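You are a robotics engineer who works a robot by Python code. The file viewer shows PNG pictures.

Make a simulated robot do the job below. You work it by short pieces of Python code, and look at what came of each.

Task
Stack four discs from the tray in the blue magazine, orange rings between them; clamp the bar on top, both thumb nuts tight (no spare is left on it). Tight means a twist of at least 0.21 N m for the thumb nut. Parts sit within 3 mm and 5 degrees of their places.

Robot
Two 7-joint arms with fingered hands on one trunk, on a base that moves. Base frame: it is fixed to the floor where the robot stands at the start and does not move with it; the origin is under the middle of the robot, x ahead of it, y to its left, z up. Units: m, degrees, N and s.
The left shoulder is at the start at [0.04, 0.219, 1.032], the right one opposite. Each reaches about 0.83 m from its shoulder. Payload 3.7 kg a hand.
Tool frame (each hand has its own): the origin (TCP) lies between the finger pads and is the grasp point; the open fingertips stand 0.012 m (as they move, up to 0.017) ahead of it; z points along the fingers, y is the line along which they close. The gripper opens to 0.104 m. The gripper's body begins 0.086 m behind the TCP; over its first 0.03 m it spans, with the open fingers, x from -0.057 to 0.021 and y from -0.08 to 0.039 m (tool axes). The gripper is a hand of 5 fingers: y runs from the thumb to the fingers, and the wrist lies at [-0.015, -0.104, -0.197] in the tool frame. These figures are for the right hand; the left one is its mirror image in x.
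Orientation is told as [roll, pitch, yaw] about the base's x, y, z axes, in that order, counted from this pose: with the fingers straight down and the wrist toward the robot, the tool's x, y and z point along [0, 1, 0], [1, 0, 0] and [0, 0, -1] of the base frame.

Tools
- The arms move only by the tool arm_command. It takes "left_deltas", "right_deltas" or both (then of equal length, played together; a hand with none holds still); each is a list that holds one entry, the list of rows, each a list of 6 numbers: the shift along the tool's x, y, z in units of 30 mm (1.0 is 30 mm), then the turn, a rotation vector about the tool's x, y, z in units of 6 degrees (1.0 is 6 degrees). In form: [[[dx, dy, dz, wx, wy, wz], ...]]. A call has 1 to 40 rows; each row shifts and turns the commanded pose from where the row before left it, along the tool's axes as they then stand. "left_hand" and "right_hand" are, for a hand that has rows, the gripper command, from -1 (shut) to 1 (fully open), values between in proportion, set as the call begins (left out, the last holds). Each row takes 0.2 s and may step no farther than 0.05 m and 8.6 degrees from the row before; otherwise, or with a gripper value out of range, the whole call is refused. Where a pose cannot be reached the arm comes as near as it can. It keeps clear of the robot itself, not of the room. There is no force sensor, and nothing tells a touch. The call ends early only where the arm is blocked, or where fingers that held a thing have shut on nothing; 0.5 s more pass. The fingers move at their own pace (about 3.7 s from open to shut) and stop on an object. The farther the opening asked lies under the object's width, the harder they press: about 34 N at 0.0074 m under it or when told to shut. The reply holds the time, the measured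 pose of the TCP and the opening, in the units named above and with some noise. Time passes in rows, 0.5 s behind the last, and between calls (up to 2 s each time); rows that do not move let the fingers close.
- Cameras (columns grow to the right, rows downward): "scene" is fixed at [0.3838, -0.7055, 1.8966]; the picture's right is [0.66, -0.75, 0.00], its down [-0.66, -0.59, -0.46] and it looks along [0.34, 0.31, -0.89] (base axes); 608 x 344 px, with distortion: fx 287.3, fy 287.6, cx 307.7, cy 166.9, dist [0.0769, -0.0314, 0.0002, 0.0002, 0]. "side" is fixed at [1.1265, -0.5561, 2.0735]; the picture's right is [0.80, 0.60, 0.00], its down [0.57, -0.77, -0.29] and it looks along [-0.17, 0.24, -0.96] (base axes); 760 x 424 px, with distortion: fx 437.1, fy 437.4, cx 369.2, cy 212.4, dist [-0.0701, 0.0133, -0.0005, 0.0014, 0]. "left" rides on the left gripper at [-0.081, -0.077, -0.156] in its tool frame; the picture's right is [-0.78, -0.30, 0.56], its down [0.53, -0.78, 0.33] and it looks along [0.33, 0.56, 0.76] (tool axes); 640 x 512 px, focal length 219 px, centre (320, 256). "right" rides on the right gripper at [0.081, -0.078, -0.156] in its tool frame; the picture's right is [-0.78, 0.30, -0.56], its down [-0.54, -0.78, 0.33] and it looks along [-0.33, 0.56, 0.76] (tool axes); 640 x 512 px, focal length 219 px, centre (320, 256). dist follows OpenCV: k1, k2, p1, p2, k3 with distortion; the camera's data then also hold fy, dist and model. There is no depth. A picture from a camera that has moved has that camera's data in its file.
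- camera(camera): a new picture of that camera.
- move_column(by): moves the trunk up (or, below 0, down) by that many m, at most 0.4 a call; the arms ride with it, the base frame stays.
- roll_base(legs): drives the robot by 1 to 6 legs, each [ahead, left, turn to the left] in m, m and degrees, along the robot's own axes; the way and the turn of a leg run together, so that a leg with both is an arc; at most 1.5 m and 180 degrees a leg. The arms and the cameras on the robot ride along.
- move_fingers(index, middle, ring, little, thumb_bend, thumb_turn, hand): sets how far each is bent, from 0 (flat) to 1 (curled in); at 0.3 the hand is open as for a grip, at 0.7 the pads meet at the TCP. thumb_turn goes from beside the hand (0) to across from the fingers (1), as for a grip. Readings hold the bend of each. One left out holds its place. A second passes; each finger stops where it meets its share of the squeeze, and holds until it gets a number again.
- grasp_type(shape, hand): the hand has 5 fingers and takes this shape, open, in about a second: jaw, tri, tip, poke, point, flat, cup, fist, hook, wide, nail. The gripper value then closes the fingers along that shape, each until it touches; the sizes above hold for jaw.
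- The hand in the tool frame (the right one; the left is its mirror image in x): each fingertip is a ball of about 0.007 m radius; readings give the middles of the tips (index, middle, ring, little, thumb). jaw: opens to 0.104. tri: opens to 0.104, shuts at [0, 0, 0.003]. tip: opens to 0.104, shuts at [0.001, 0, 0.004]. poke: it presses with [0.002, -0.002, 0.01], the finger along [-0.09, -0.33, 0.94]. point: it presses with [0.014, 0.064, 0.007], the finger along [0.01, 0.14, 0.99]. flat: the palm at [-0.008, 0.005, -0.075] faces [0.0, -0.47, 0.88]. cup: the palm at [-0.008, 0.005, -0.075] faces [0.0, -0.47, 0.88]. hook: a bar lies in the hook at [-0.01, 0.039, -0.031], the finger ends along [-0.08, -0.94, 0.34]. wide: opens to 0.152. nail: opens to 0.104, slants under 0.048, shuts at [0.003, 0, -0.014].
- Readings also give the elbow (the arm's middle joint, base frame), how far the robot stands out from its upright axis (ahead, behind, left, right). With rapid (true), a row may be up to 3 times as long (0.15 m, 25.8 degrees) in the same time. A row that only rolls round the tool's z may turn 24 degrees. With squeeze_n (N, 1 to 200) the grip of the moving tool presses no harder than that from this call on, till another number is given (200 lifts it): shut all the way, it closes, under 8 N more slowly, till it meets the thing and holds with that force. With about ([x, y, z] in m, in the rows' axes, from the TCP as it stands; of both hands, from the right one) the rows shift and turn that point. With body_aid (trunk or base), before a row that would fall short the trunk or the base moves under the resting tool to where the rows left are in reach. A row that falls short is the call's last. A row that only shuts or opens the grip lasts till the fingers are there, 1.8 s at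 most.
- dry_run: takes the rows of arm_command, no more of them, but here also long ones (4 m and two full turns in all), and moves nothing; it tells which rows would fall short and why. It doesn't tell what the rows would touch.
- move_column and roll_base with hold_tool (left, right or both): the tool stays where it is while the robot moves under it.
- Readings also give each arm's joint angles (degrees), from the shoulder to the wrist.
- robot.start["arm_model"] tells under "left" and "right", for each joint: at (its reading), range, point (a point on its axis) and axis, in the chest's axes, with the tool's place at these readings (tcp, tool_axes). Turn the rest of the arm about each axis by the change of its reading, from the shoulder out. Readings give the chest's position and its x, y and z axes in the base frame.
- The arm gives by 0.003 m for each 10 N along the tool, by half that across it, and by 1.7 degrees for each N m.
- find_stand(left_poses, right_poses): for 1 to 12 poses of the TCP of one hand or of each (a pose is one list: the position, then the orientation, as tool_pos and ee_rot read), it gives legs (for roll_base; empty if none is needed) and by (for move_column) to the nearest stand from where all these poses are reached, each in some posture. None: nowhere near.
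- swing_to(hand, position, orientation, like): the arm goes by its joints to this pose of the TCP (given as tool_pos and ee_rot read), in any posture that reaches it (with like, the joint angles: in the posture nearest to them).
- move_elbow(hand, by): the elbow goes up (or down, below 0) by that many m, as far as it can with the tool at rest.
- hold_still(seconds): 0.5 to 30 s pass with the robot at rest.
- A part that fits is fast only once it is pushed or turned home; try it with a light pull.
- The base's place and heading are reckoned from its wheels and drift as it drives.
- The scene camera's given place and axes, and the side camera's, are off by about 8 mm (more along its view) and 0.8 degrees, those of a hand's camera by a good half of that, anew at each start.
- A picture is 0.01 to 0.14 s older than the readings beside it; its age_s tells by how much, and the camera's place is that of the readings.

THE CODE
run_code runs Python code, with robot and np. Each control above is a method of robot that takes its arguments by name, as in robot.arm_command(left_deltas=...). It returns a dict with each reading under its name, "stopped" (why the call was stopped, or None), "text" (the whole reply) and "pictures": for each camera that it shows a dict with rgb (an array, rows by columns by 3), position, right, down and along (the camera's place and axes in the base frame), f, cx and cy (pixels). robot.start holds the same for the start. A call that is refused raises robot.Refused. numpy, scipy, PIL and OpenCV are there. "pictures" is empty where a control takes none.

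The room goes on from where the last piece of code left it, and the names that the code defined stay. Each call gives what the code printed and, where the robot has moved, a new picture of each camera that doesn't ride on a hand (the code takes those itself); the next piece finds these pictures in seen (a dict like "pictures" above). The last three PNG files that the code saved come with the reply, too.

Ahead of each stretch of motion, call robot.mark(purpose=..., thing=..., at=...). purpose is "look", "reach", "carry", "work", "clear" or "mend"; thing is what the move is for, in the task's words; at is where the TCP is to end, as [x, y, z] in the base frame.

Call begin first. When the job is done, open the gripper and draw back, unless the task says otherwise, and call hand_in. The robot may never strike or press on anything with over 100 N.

Request:
begin()

```text
The code runs in /workdir/runs/start0.
time: 0.0
left_tool_pos: [0.4812, -0.0968, 1.0748]
left_ee_rot: [0.1, 0.0, 0.0]
left_gripper_width: 0.1037
left_shape: jaw
left_bend: [0.3, 0.3, 0.3, 0.3, 0.3, 0.97]
left_fingertips: [[-0.0068, 0.0578, 0.0035], [0.0112, 0.0587, 0.0032], [0.0286, 0.0598, 0.0001], [0.0427, 0.0579, -0.0191], [-0.0003, -0.0594, 0.0012]]
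left_joint angles: [118.0, -0.8, -79.4, 74.4, -101.6, 97.7, -106.3]
left_elbow: [0.3162, 0.1948, 1.1851]
right_tool_pos: [0.3296, -0.4604, 0.9895]
right_ee_rot: [0.0, 0.1, 0.1]
right_gripper_width: 0.1037
right_shape: jaw
right_bend: [0.3, 0.3, 0.3, 0.3, 0.3, 0.97]
right_fingertips: [[0.0062, 0.0585, 0.0035], [-0.0108, 0.0591, 0.0041], [-0.0289, 0.059, 0.0006], [-0.0437, 0.0564, -0.0187], [-0.0003, -0.0588, 0.002]]
right_joint angles: [45.7, 123.7, -33.6, 117.7, 113.4, -56.9, 7.8]
right_elbow: [-0.0673, -0.4888, 1.1603]
trunk travel left (down, up): [-0.269, 0.202]
robot x, y, heading: [-0.0008, 0.0001, -0.2]
stands out: [0.558, 0.412, 0.271, 0.56]
chest position: [-0.0003, -0.0025, 1.0328]
chest axes: [[1.0, 0.0, -0.0003], [0.0, 1.0, 0.0024], [0.0003, -0.0024, 1.0]]
at 0 s; pictures: scene, side
```

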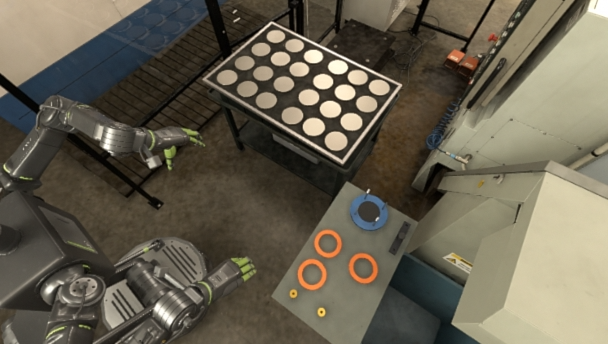

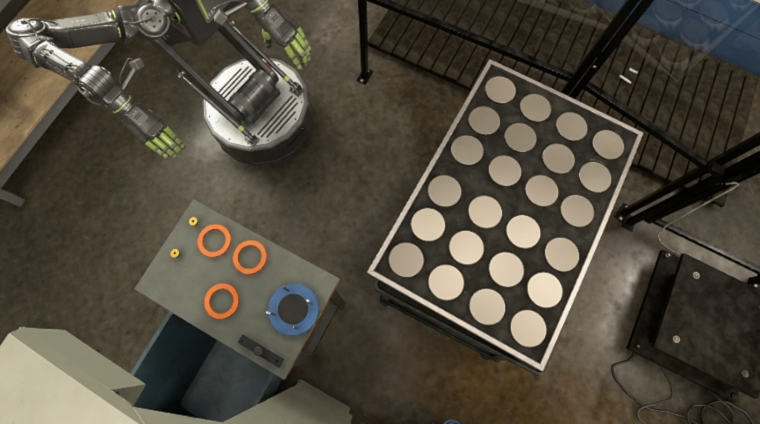

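```python
from PIL import Image
import cv2, json
print(robot.start.keys())
for k,v in robot.start.items():
    if k not in('pictures','text'): print(k, v)
for k,p in robot.start['pictures'].items():
    print(k,{a:b for a,b in p.items() if a!='rgb'})
def crop(p,box,s,name):
    im=Image.fromarray(p['rgb'] if isinstance(p,dict) else p).crop(box)
    im=im.resize((im.width*s,im.height*s),Image.BICUBIC); im.save(name)
P=robot.start['pictures']
crop(P['side'],(125,190,355,390),5,'a.png')
crop(P['scene'],(265,175,425,344),6,'b.png')
```

```text
dict_keys(['stopped', 'text', 'time', 'left_tool_pos', 'left_ee_rot', 'left_gripper_width', 'left_shape', 'left_bend', 'left_fingertips', 'left_joint angles', 'left_elbow', 'right_tool_pos', 'right_ee_rot', 'right_gripper_width', 'right_shape', 'right_bend', 'right_fingertips', 'right_joint angles', 'right_elbow', 'trunk travel left (down, up)', 'robot x, y, heading', 'stands out', 'chest position', 'chest axes', 'pictures', 'arm_model'])
stopped None
time 0.0
left_tool_pos [0.4812, -0.0968, 1.0748]
left_ee_rot [0.1, 0.0, 0.0]
left_gripper_width 0.1037
left_shape jaw
left_bend [0.3, 0.3, 0.3, 0.3, 0.3, 0.97]
left_fingertips [[-0.0068, 0.0578, 0.0035], [0.0112, 0.0587, 0.0032], [0.0286, 0.0598, 0.0001], [0.0427, 0.0579, -0.0191], [-0.0003, -0.0594, 0.0012]]
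left_joint angles [118.0, -0.8, -79.4, 74.4, -101.6, 97.7, -106.3]
left_elbow [0.3162, 0.1948, 1.1851]
right_tool_pos [0.3296, -0.4604, 0.9895]
right_ee_rot [0.0, 0.1, 0.1]
right_gripper_width 0.1037
right_shape jaw
right_bend [0.3, 0.3, 0.3, 0.3, 0.3, 0.97]
right_fingertips [[0.0062, 0.0585, 0.0035], [-0.0108, 0.0591, 0.0041], [-0.0289, 0.059, 0.0006], [-0.0437, 0.0564, -0.0187], [-0.0003, -0.0588, 0.002]]
right_joint angles [45.7, 123.7, -33.6, 117.7, 113.4, -56.9, 7.8]
right_elbow [-0.0673, -0.4888, 1.1603]
trunk travel left (down, up) [-0.269, 0.202]
robot x, y, heading [-0.0008, 0.0001, -0.2]
stands out [0.558, 0.412, 0.271, 0.56]
chest position [-0.0003, -0.0025, 1.0328]
chest axes [[1.0, 0.0, -0.0003], [0.0, 1.0, 0.0024], [0.0003, -0.0024, 1.0]]
arm_model {'left': {'at': [117.99, -0.84, -79.41, 74.44, -101.63, 97.71, -106.3], 'range': [[-66.0, 170.0], [-23.0, 147.0], [-147.0, 147.0], [2.0, 144.0], [-164.0, 164.0], [-115.0, 115.0], [-172.0, 172.0]], 'point': [[0.0397, 0.1531, 0.0002], [0.0397, 0.2216, 0.0001], [0.1237, 0.2204, 0.0447], [0.3177, 0.1977, 0.1522], [0.3485, 0.1137, 0.1864], [0.3767, -0.0755, 0.2418], [0.4098, -0.0756, 0.1979]], 'axis': [[0.0, -1.0, 0.0024], [-0.4696, 0.0021, 0.8829], [-0.8828, 0.0135, -0.4696], [0.4592, -0.1859, -0.8687], [-0.1414, 0.9501, -0.2781], [0.7664, 0.2829, 0.5766], [-0.6019, 0.003, 0.7986]], 'slides': [False, False, False, False, False, False, False], 'tcp': [0.4811, -0.0912, 0.0446], 'tool_axes': [[0.0, 1.0, -0.0038], [1.0, 0.0, 0.0001], [0.0001, -0.0038, -1.0]]}, 'right': {'at': [45.67, 123.74, -33.57, 117.7, 113.42, -56.88, 7.82], 'range': [[-66.0, 170.0], [-23.0, 147.0], [-147.0, 147.0], [2.0, 144.0], [-164.0, 164.0], [-115.0, 115.0], [-172.0, 172.0]], 'point': [[0.0397, -0.1481, 0.001], [0.0397, -0.2166, 0.0011], [0.0019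, -0.2957, 0.0382], [-0.0682, -0.4862, 0.1304], [0.0262, -0.493, 0.1457], [0.2236, -0.4702, 0.1582], [0.2567, -0.4703, 0.1143]], 'axis': [[0.0, -1.0, 0.0024], [-0.6986, -0.0017, -0.7155], [-0.3974, -0.8306, 0.39], [-0.1095, 0.4649, 0.8786], [0.9914, 0.1148, 0.0628], [0.1093, -0.9903, 0.0853], [0.602, -0.0023, -0.7985]], 'slides': [False, False, False, False, False, False, False], 'tcp': [0.328, -0.4558, -0.0391], 'tool_axes': [[-0.0006, 1.0, -0.0034], [1.0, 0.0006, 0.0003], [0.0003, -0.0034, -1.0]]}}
scene {'position': array([ 0.3838, -0.7055,  1.8966]), 'right': array([ 0.6638, -0.7479,  0.    ]), 'down': array([-0.6637, -0.589 , -0.4611]), 'along': array([ 0.3449,  0.3061, -0.8873]), 'f': 287.3, 'cx': 307.7, 'cy': 166.9, 'fy': 287.6, 'dist': array([ 0.0769, -0.0314,  0.0002,  0.0002,  0.    ]), 'model': 'radial', 'age_s': 0.018}
right {'position': array([ 0.2507, -0.3801,  1.1455]), 'right': array([ 0.2971, -0.7759,  0.5564]), 'down': array([-0.7767, -0.5354, -0.3318]), 'along': array([ 0.5553, -0.3335, -0.7618]), 'f': 219.1, 'cx': 320.0, 'cy': 256.0, 'age_s': 0.028}
left {'position': array([ 0.4049, -0.1784,  1.2314]), 'right': array([-0.2955, -0.7756, -0.5577]), 'down': array([-0.7771,  0.5347, -0.332 ]), 'along': array([ 0.5557,  0.3353, -0.7608]), 'f': 219.1, 'cx': 320.0, 'cy': 256.0, 'age_s': 0.046}
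side {'position': array([ 1.1265, -0.5561,  2.0735]), 'right': array([0.8024, 0.5968, 0.    ]), 'down': array([ 0.5706, -0.7671, -0.2931]), 'along': array([-0.1749,  0.2352, -0.9561]), 'f': 437.1, 'cx': 369.2, 'cy': 212.4, 'fy': 437.4, 'dist': array([-0.0701,  0.0133, -0.0005,  0.0014,  0.    ]), 'model': 'radial', 'age_s': 0.04}
at 0 s; pictures: a.png, b.png
```

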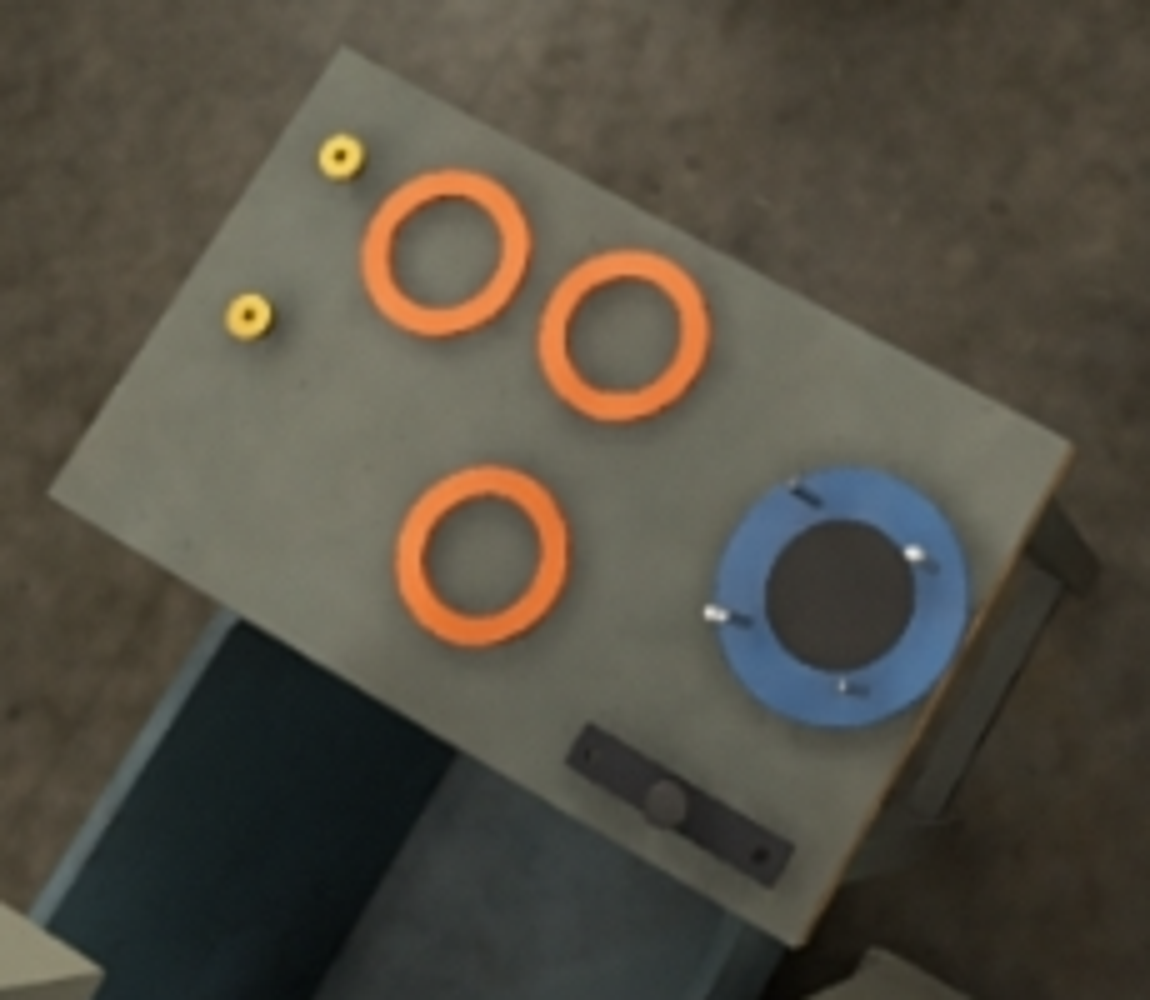

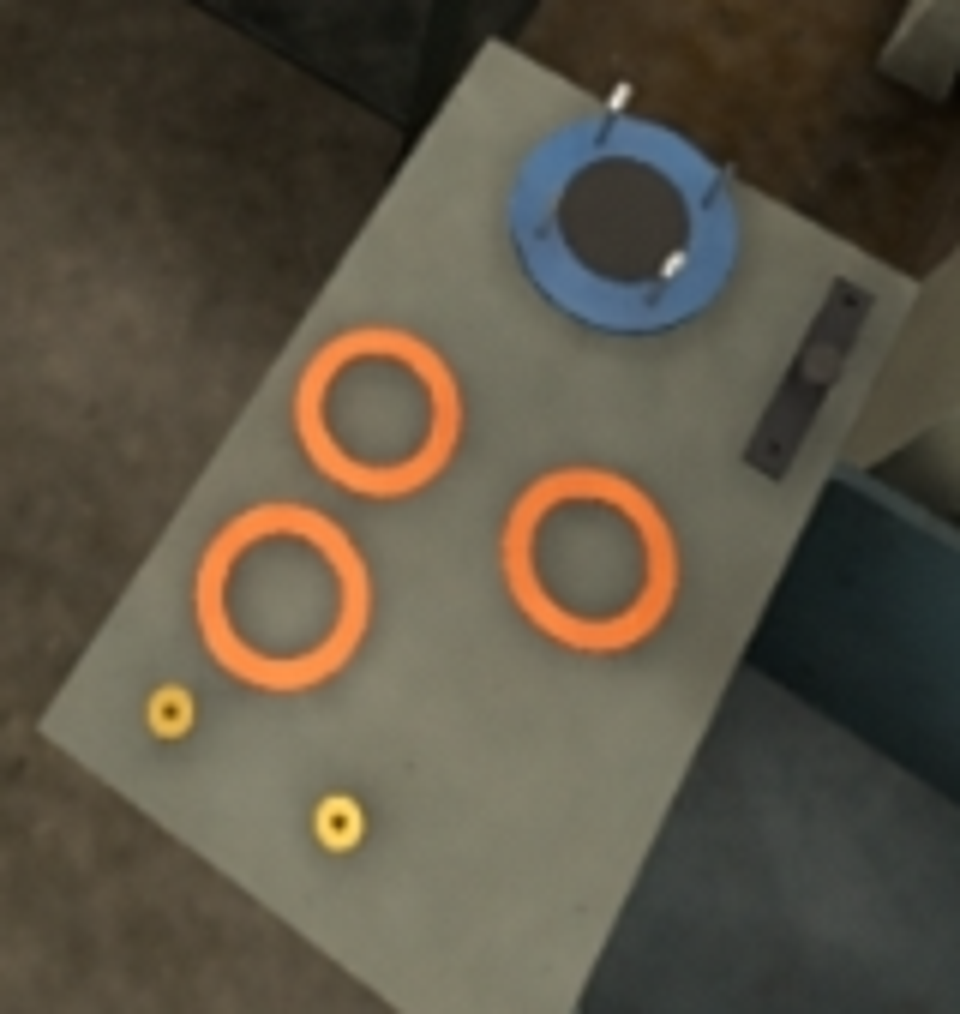

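```python
crop(P['side'],(360,50,650,380),4,'a.png')
crop(P['scene'],(195,15,410,175),6,'b.png')
Image.fromarray(np.hstack([P['left']['rgb'],P['right']['rgb']])).save('c.png')
```

```text
at 0 s; pictures: a.png, b.png, c.png
```

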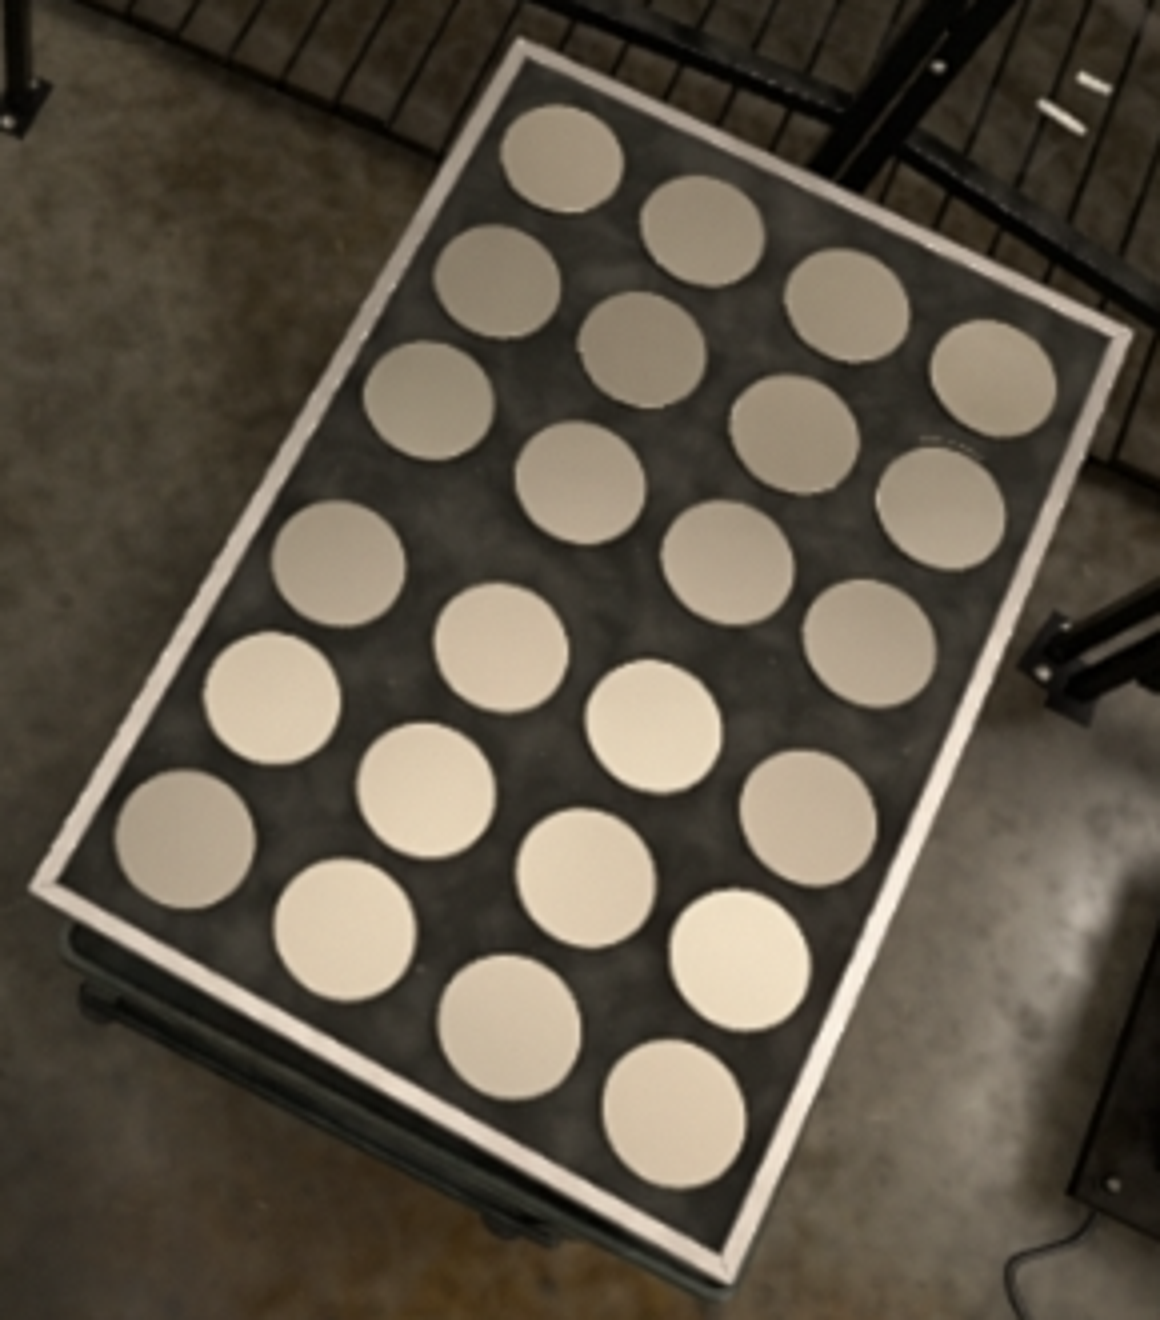

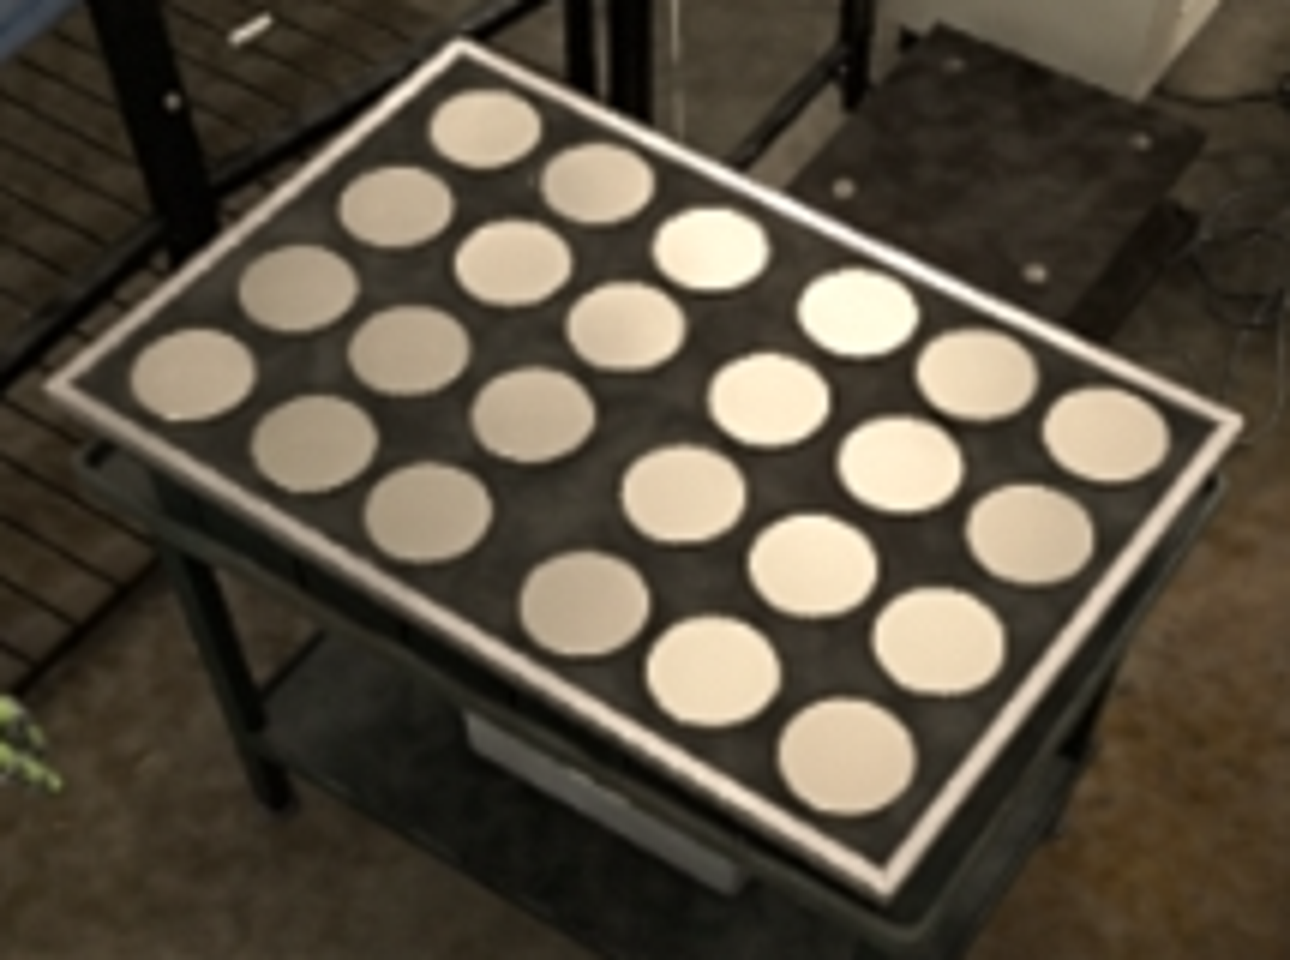

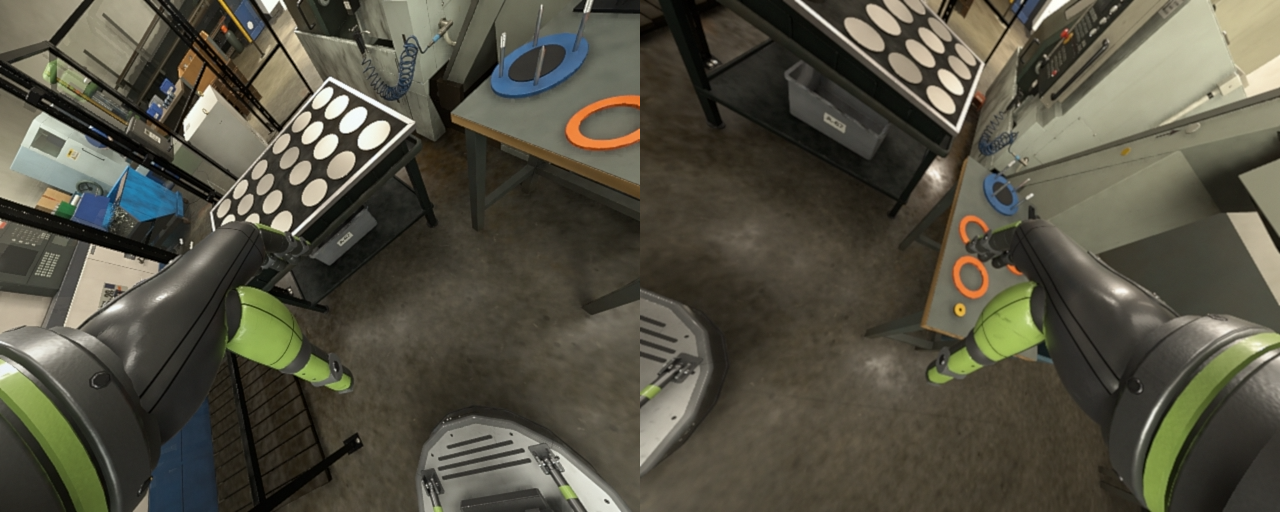

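```python
crop(P['left'],(440,0,640,200),5,'a.png')
crop(P['right'],(270,150,430,350),5,'b.png')
crop(P['left'],(200,60,440,260),5,'c.png')
def ray(p,u,v):
    fy=p.get('fy',p['f'])
    if 'dist' in p:
        K=np.array([[p['f'],0,p['cx']],[0,fy,p['cy']],[0,0,1.]])
        x,y=cv2.undistortPointsIter(np.array([[[u,v]]],float),K,np.array(p['dist']),None,None,(3,100,1e-10))[0,0]
    else: x=(u-p['cx'])/p['f']; y=(v-p['cy'])/fy
    d=x*np.array(p['right'])+y*np.array(p['down'])+np.array(p['along'])
    return np.array(p['position']),d/np.linalg.norm(d)
def proj(p,X):
    X=np.atleast_2d(X)-p['position']
    z=X@p['along']; x=X@p['right']/z; y=X@p['down']/z
    if 'dist' in p:
        k1,k2,p1,p2,k3=p['dist']; r2=x*x+y*y; c=1+k1*r2+k2*r2**2+k3*r2**3
        x,y=x*c+2*p1*x*y+p2*(r2+2*x*x), y*c+p1*(r2+2*y*y)+2*p2*x*y
    return np.stack([p['f']*x+p['cx'],p.get('fy',p['f'])*y+p['cy']],-1).squeeze()
def tri(*obs):
    A=np.zeros((3,3));b=np.zeros(3);R=[]
    for p,u,v in obs:
        o,d=ray(p,u,v);M=np.eye(3)-np.outer(d,d);A+=M;b+=M@o;R.append((o,M))
    X=np.linalg.solve(A,b)
    return X,[round(float(np.linalg.norm(M@(X-o))),4) for o,M in R]
def onz(p,u,v,z):
    o,d=ray(p,u,v);return o+d*(z-o[2])/d[2]
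np.set_printoptions(precision=4,suppress=True,linewidth=150)
sd=lambda x,y:(P['side'],125+x/5-.5,190+y/5-.5)
sc=lambda x,y:(P['scene'],265+x/6-.5,175+y/6-.5)
for n,a,b in [('c1',(343,45),(38,725)),('c2',(1072,447),(493,37)),('c3',(800,947),(918,287)),('nut1',(340,156),(170,712)),('nut2',(248,315),(338,822)),('r1',(446,253),(283,597)),('r2',(624,336),(378,412)),('r3',(482,555),(590,560)),('mag',(840,594),(623,219)),('knob',(665,803),(822,362)),('h1',(590,755),(773,447)),('h2',(760,855),(848,300)),('stud1',(708,612),(680,255)),('stud2',(910,550),(625,88))]:
    print(n,*tri(sd(*a),sc(*b)))
sd2=lambda x,y:(P['side'],360+x/4-.5,50+y/4-.5)
sc2=lambda x,y:(P['scene'],195+x/6-.5,15+y/6-.5)
for n,a,b in [('t1',(28,888),(888,898)),('t2',(733,1285),(1243,420)),('t3',(1133,331),(460,36)),('t4',(520,37),(45,385)),('d1',(185,839),(847,757)),('d2',(344,929),(938,641)),('d3',(272,698),(713,671)),('d4',(338,563),(584,603)),('d5',(429,400),(428,513)),('d6',(674,1114),(1105,434))]:
    print(n,*tri(sd2(*a),sc2(*b)))
```

```text
c1 [ 0.347  -0.5379  0.6533] [0.0063, 0.0063]
c2 [ 0.9267 -0.4575  0.6686] [0.0094, 0.0094]
c3 [ 0.9787 -0.8053  0.6549] [0.0125, 0.0125]
nut1 [ 0.409  -0.598   0.6695] [0.0069, 0.0069]
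nut2 [ 0.4338 -0.7176  0.6685] [0.0085, 0.0085]
r1 [ 0.5099 -0.6055  0.6616] [0.0082, 0.0082]
r2 [ 0.6451 -0.5757  0.6657] [0.0084, 0.0084]
r3 [ 0.6647 -0.7419  0.6658] [0.0108, 0.0108]
mag [ 0.8681 -0.6202  0.6814] [0.0103, 0.0103]
knob [ 0.8659 -0.7814  0.7045] [0.0114, 0.0114]
h1 [ 0.8048 -0.7912  0.6784] [0.0105, 0.0105]
h2 [ 0.9272 -0.7733  0.6767] [0.011, 0.011]
stud1 [ 0.8319 -0.6699  0.7841] [0.0095, 0.0095]
stud2 [ 0.9045 -0.5718  0.7859] [0.0103, 0.0103]
t1 [ 0.9837 -0.3863  0.6662] [0.0108, 0.0108]
t2 [ 1.6089 -0.312   0.6541] [0.0137, 0.0137]
t3 [1.489  0.6036 0.6795] [0.0163, 0.0163]
t4 [0.8782 0.5323 0.6835] [0.0096, 0.0096]
d1 [ 1.0629 -0.2791  0.6731] [0.0107, 0.0107]
d2 [ 1.2074 -0.2631  0.6734] [0.0108, 0.0108]
d3 [ 1.0527 -0.1395  0.6768] [0.01, 0.01]
d4 [ 1.0309 -0.0087  0.6793] [0.0097, 0.0097]
d5 [1.0111 0.1651 0.679 ] [0.0098, 0.0098]
d6 [ 1.4998 -0.2303  0.6669] [0.0129, 0.0129]
at 0 s; pictures: a.png, b.png, c.png
```

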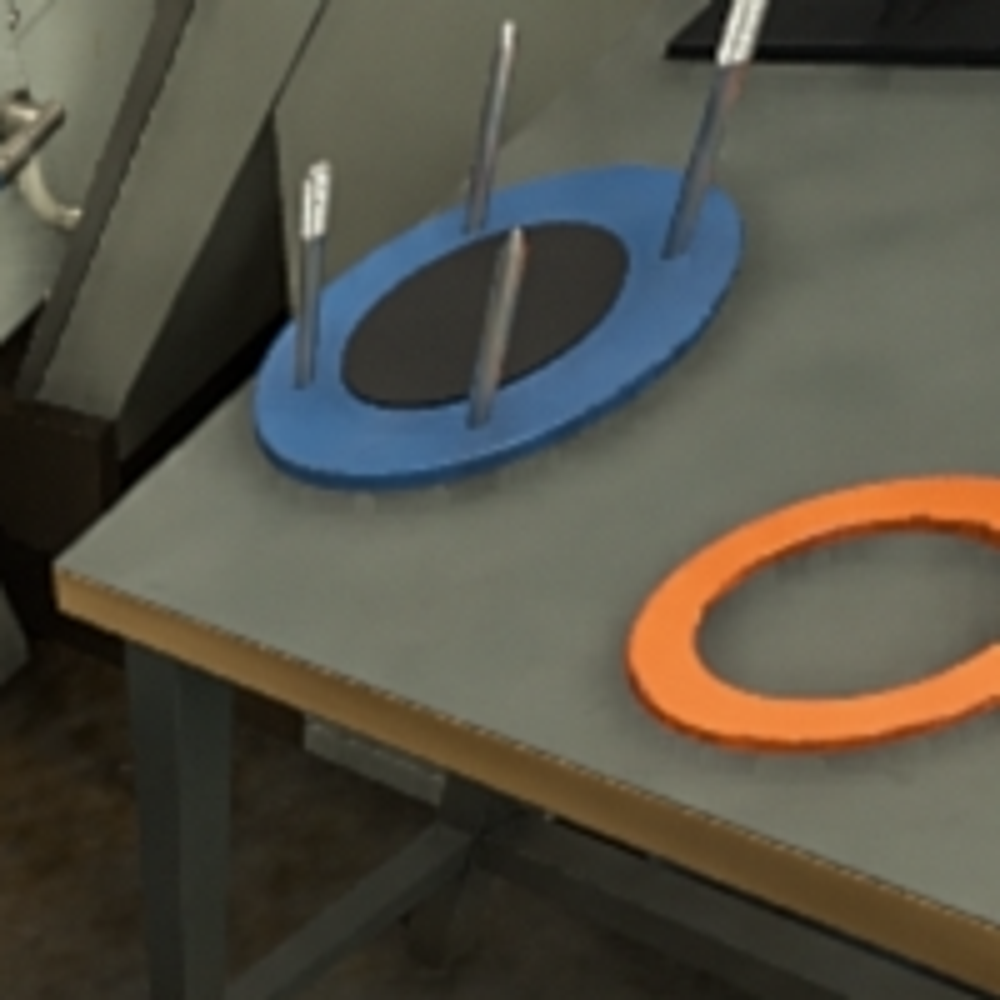

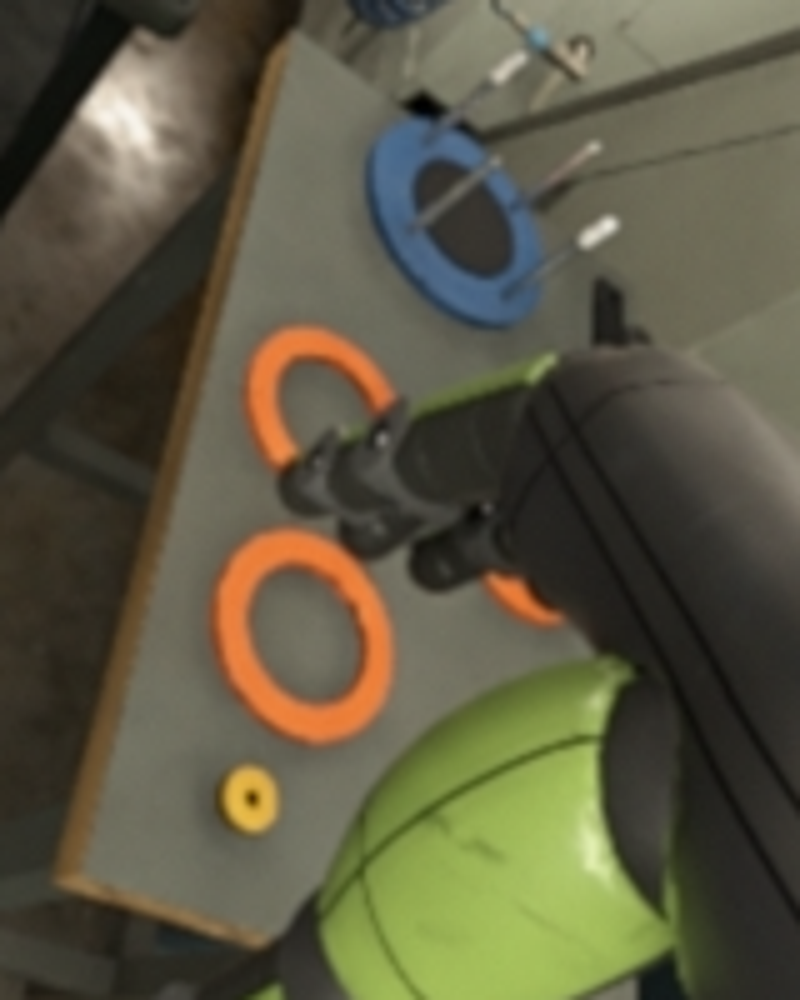

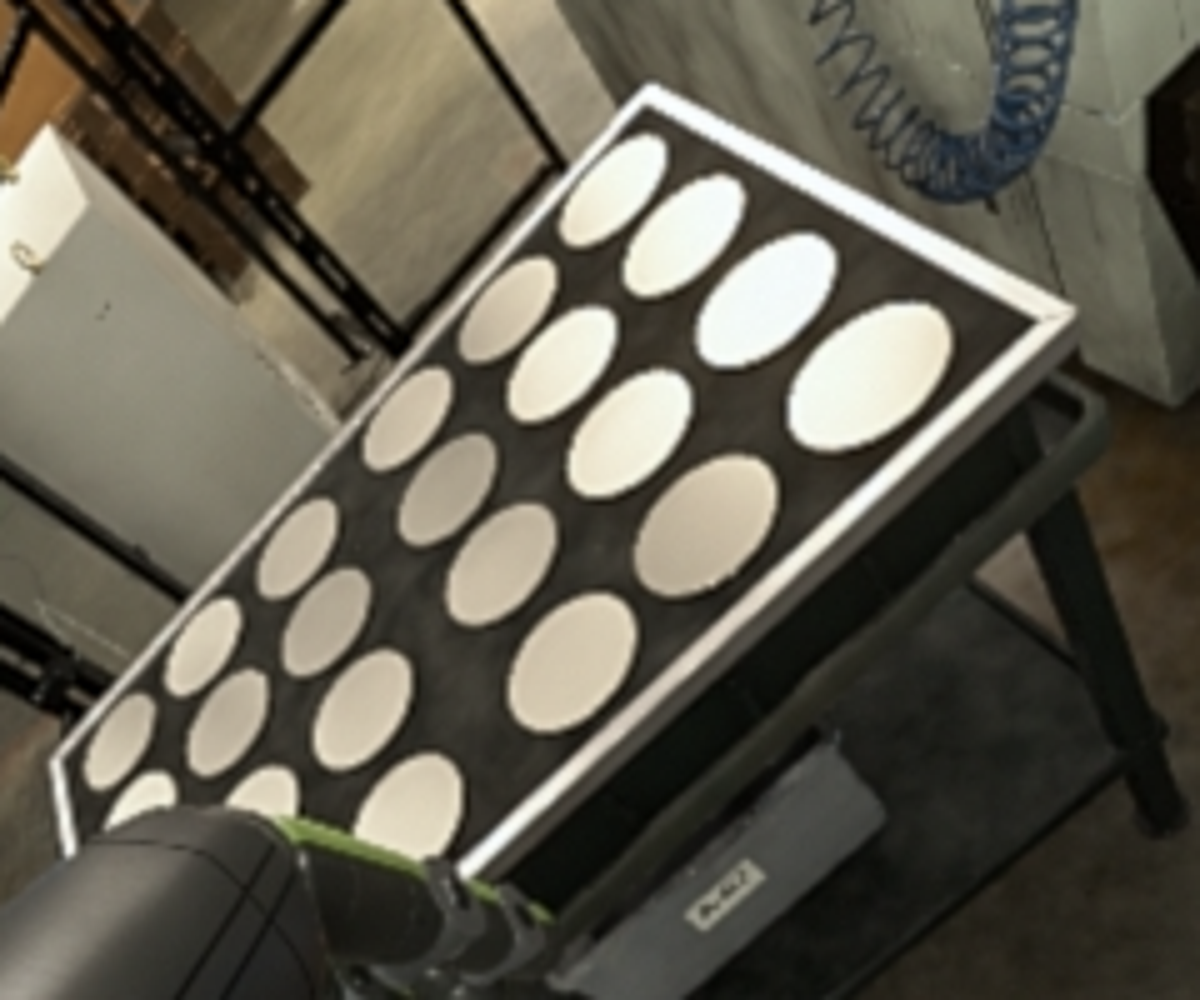

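```python
import time
def snap(c,n=1):
    acc=[];ps=[]
    for i in range(n):
        r=robot.camera(camera=c);p=r['pictures'][c];acc.append(p['rgb'].astype(float));ps.append(r)
    q=dict(p);q['rgb']=np.clip(np.mean(acc,0)+.5,0,255).astype(np.uint8);q['fl']=np.mean(acc,0)
    for k in('position','right','down','along'):q[k]=np.mean([x['pictures'][c][k] for x in ps],0)
    q['name']=c;q['reads']=[{k:v for k,v in x.items() if k!='pictures'} for x in ps]
    return q
t=time.time()
S0={c:snap(c,8) for c in('scene','side','left','right')}
print(time.time()-t)
print(S0['left']['reads'][0]['text'])
print([r.get('left_tool_pos') for r in S0['left']['reads']])
crop(S0['side'],(230,270,340,380),9,'a.png')
crop(S0['left'],(480,0,600,110),9,'b.png')
crop(S0['side'],(90,0,330,170),5,'c.png')
```

```text
21.941444635391235
taken
[None, None, None, None, None, None, None, None]
at 0 s; pictures: a.png, b.png, c.png
```

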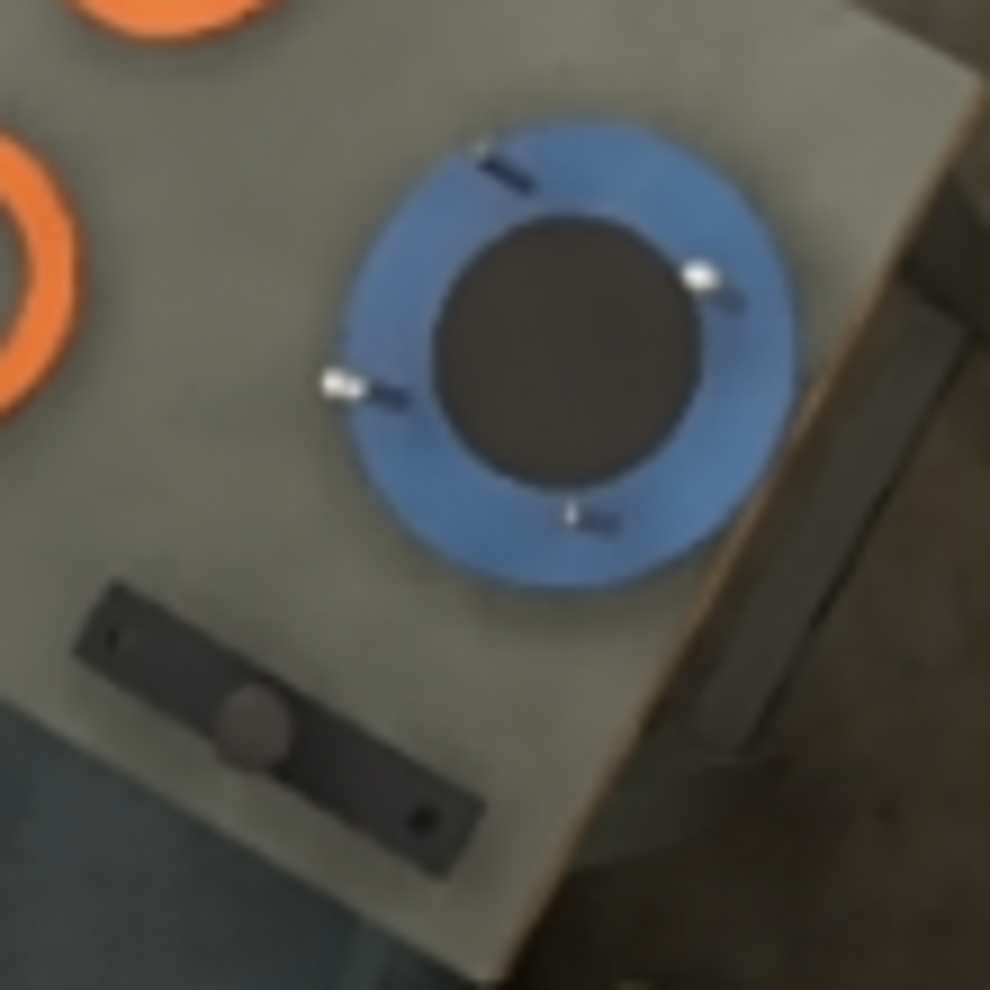

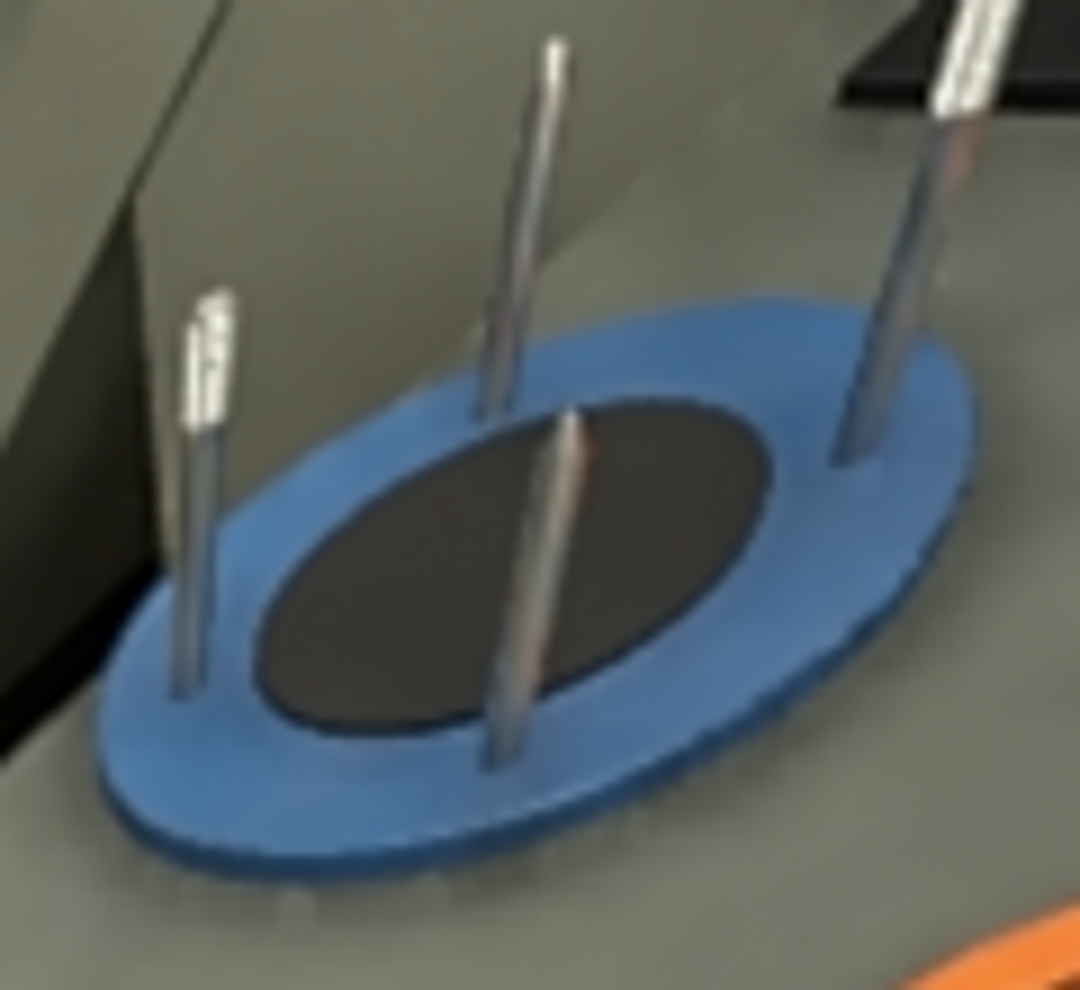

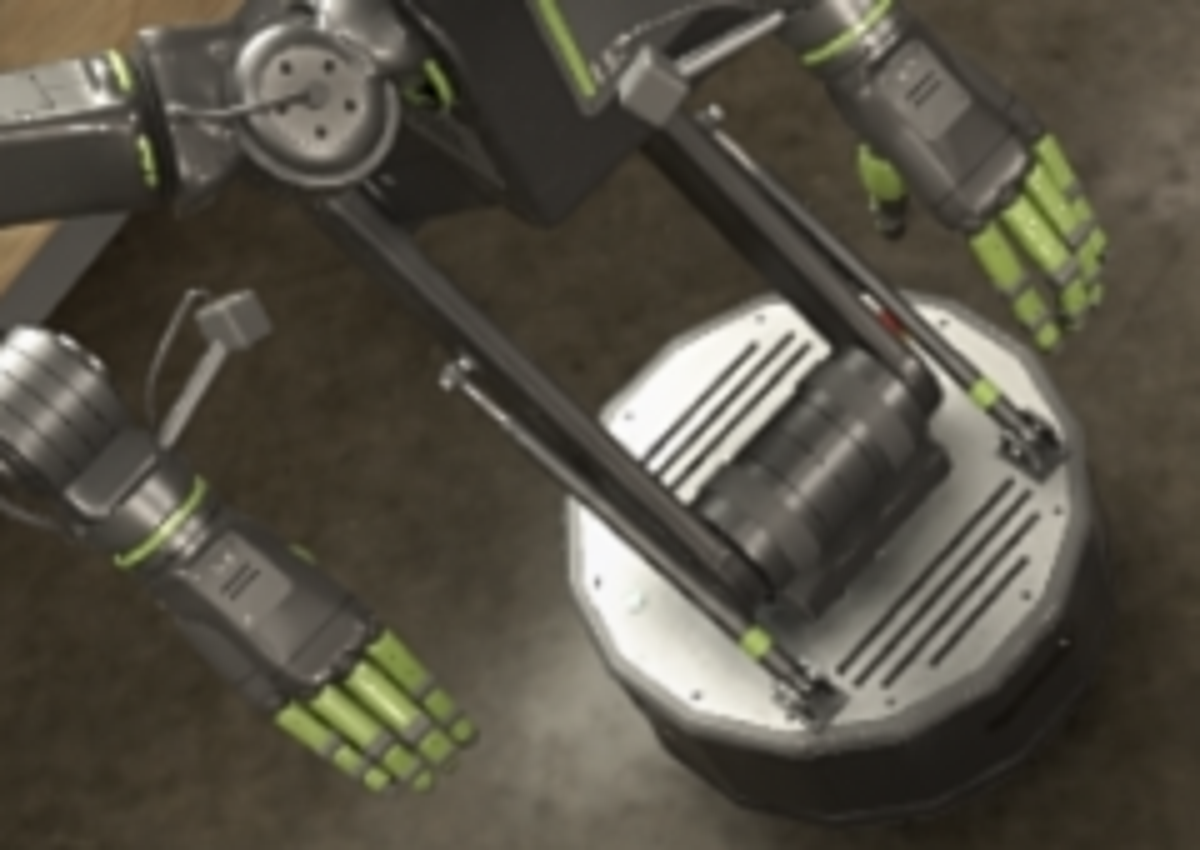

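```python
from scipy.spatial.transform import Rotation as Rot
from scipy.optimize import least_squares
from scipy import ndimage as ndi
def adj(p,e):  # e: 3 shift (cam axes), 3 rotvec (cam axes)
    C=np.stack([p['right'],p['down'],p['along']],1)
    U,_,Vt=np.linalg.svd(C);C=U@Vt
    C2=C@Rot.from_rotvec(e[3:]).as_matrix()
    q=dict(p);q['position']=np.array(p['position'])+C@e[:3];q['right'],q['down'],q['along']=C2.T
    return q
L1=lambda x,y:(440+x/5-.5,y/5-.5); R1=lambda x,y:(270+x/5-.5,150+y/5-.5); L2=lambda x,y:(200+x/5-.5,60+y/5-.5)
obs={}
for n,a,b in [('c1',(343,45),(38,725)),('c2',(1072,447),(493,37)),('c3',(800,947),(918,287)),('nut1',(340,156),(170,712)),('nut2',(248,315),(338,822)),('r1',(446,253),(283,597)),('r2',(624,336),(378,412)),('r3',(482,555),(590,560)),('mag',(840,594),(623,219)),('knob',(665,803),(822,362)),('h1',(590,755),(773,447)),('h2',(760,855),(848,300)),('stud1',(708,612),(680,255)),('stud2',(910,550),(625,88))]:
    obs[n]={'side':sd(*a)[1:],'scene':sc(*b)[1:]}
for n,a,b in [('t1',(28,888),(888,898)),('t2',(733,1285),(1243,420)),('t3',(1133,331),(460,36)),('t4',(520,37),(45,385)),('d1',(185,839),(847,757)),('d2',(344,929),(938,641)),('d3',(272,698),(713,671)),('d4',(338,563),(584,603)),('d5',(429,400),(428,513)),('d6',(674,1114),(1105,434))]:
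    obs[n]={'side':sd2(*a)[1:],'scene':sc2(*b)[1:]}
obs['c2']['left']=L1(55,563);obs['mag']['left']=L1(488,311);obs['stud2']['left']=L1(319,165)
obs['t1']['left']=L2(1077,310);obs['t2']['left']=L2(650,82);obs['t3']['left']=L2(50,762);obs['d1']['left']=L2(868,375);obs['d2']['left']=L2(765,299);obs['d3']['left']=L2(705,524);obs['d4']['left']=L2(571,661);obs['d6']['left']=L2(613,190)
obs['c1']['right']=R1(78,873);obs['c2']['right']=R1(293,30);obs['nut1']['right']=R1(252,798);obs['r1']['right']=R1(305,633);obs['mag']['right']=R1(464,216);obs['stud1']['right']=R1(615,222);obs['stud2']['right']=R1(525,57)
cams=['scene','side','left','right'];names=list(obs)
X0=np.array([tri(*[(S0[c],*uv) for c,uv in obs[n].items()])[0] for n in names])
sig={'scene':[.006,.006,.01]+[.01]*3,'side':[.006,.006,.01]+[.01]*3,'left':[.003,.003,.005]+[.006]*3,'right':[.003,.003,.005]+[.006]*3}
def res(x):
    E=x[:24].reshape(4,6);X=x[24:].reshape(-1,3);r=[]
    for c,e in zip(cams,E):
        q=adj(S0[c],e);r+=list(e/np.array(sig[c]))
        for n,Xi in zip(names,X):
            if c in obs[n]: r+=list((proj(q,Xi)-obs[n][c])/.3)
    D=dict(zip(names,X))
    for g in(['c1','c2','c3'],['t1','t2','t3','t4'],['d1','d2','d3','d4','d5','d6'],['r1','r2','r3'],['nut1','nut2'],['h1','h2'],['stud1','stud2']):
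        z=np.array([D[k][2] for k in g]);r+=list((z-z.mean())/.0005)
    return np.array(r)
s=least_squares(res,np.r_[np.zeros(24),X0.ravel()],loss='soft_l1')
E0=dict(zip(cams,s.x[:24].reshape(4,6)));D0=dict(zip(names,s.x[24:].reshape(-1,3)))
print(s.cost,len(s.fun));print(E0)
for n in names:print(n,D0[n],[np.round(proj(adj(S0[c],E0[c]),D0[n])-uv,1) for c,uv in obs[n].items()])
```

```text
26.730717101208597 178
{'scene': array([-0.0015,  0.0015,  0.0051,  0.0164,  0.0022, -0.0146]), 'side': array([ 0.0016, -0.0002, -0.0099, -0.0024, -0.0101, -0.0001]), 'left': array([ 0.0026, -0.0023, -0.0004,  0.001 ,  0.0015,  0.0008]), 'right': array([-0.0023, -0.0007, -0.0064,  0.0021,  0.0034, -0.0004])}
c1 [ 0.3688 -0.5466  0.7196] [array([0.2, 0.1]), array([-0.1,  0.1]), array([0., 0.])]
c2 [ 0.9254 -0.4627  0.7196] [array([ 0.4, -0.1]), array([-0. ,  0.1]), array([0.1, 0. ]), array([0.1, 0.1])]
c3 [ 0.9772 -0.7967  0.7195] [array([-0.3,  0. ]), array([-0. , -0.7])]
nut1 [ 0.4286 -0.6038  0.7365] [array([-0.1, -0. ]), array([0.2, 0. ]), array([-0.1, -0. ])]
nut2 [ 0.4532 -0.7171  0.7364] [array([-0.1, -0. ]), array([ 0. , -0.1])]
r1 [ 0.5248 -0.6097  0.7257] [array([-0.,  0.]), array([ 0. , -0.2]), array([-0. ,  0.1])]
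r2 [ 0.6536 -0.5801  0.7256] [array([-0.1, -0.1]), array([ 0.1, -0.1])]
r3 [ 0.6735 -0.7391  0.7257] [array([-0.1,  0.2]), array([-0.3, -0.1])]
mag [ 0.8681 -0.6214  0.7383] [array([-0.5, -0.1]), array([0. , 0.1]), array([-1.4, -0. ]), array([0.3, 0.3])]
knob [ 0.8679 -0.7759  0.7594] [array([-0. ,  0.1]), array([-0.1, -0.1])]
h1 [ 0.809  -0.7859  0.735 ] [array([ 0.1, -0. ]), array([0.1, 0.2])]
h2 [ 0.9272 -0.7677  0.7349] [array([-0. , -0.1]), array([ 0.1, -0.1])]
stud1 [ 0.8334 -0.6697  0.8282] [array([0.1, 0. ]), array([-0.1,  0.6]), array([-0. , -0.1])]
stud2 [ 0.9041 -0.573   0.8282] [array([0.3, 0.2]), array([-0.4,  0.2]), array([ 0.3, -0.1]), array([-0.3, -1. ])]
t1 [ 0.9803 -0.3935  0.7223] [array([ 0.1, -0. ]), array([-0.1, -0.6]), array([0.5, 0. ])]
t2 [ 1.5787 -0.3204  0.7223] [array([-0.1,  0. ]), array([ 0.3, -0.2]), array([-0.1,  0.1])]
t3 [1.4671 0.5765 0.7223] [array([ 0.1, -0. ]), array([-0.3,  0.2]), array([ 0.1, -0.2])]
t4 [0.8724 0.5027 0.7223] [array([-0. ,  0.1]), array([-0.2, -0.1])]
d1 [ 1.0558 -0.2895  0.7254] [array([-0.1, -0. ]), array([-0. , -0.1]), array([-0. , -0.1])]
d2 [ 1.1963 -0.2734  0.7256] [array([ 0.1, -0. ]), array([0.2, 0.1]), array([0. , 0.1])]
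d3 [ 1.0456 -0.154   0.7255] [array([-0., -0.]), array([0.1, 0.1]), array([-0.1, -0. ])]
d4 [ 1.024  -0.0266  0.7255] [array([0., 0.]), array([0.1, 0.1]), array([-0. ,  0.1])]
d5 [1.0037 0.142  0.7254] [array([-0.1, -0. ]), array([ 0.1, -0.1])]
d6 [ 1.477  -0.2406  0.7255] [array([ 0. , -0.1]), array([0.1, 0.1]), array([-0., -0.])]
at 0 s; pictures: none, as the robot has not moved
```

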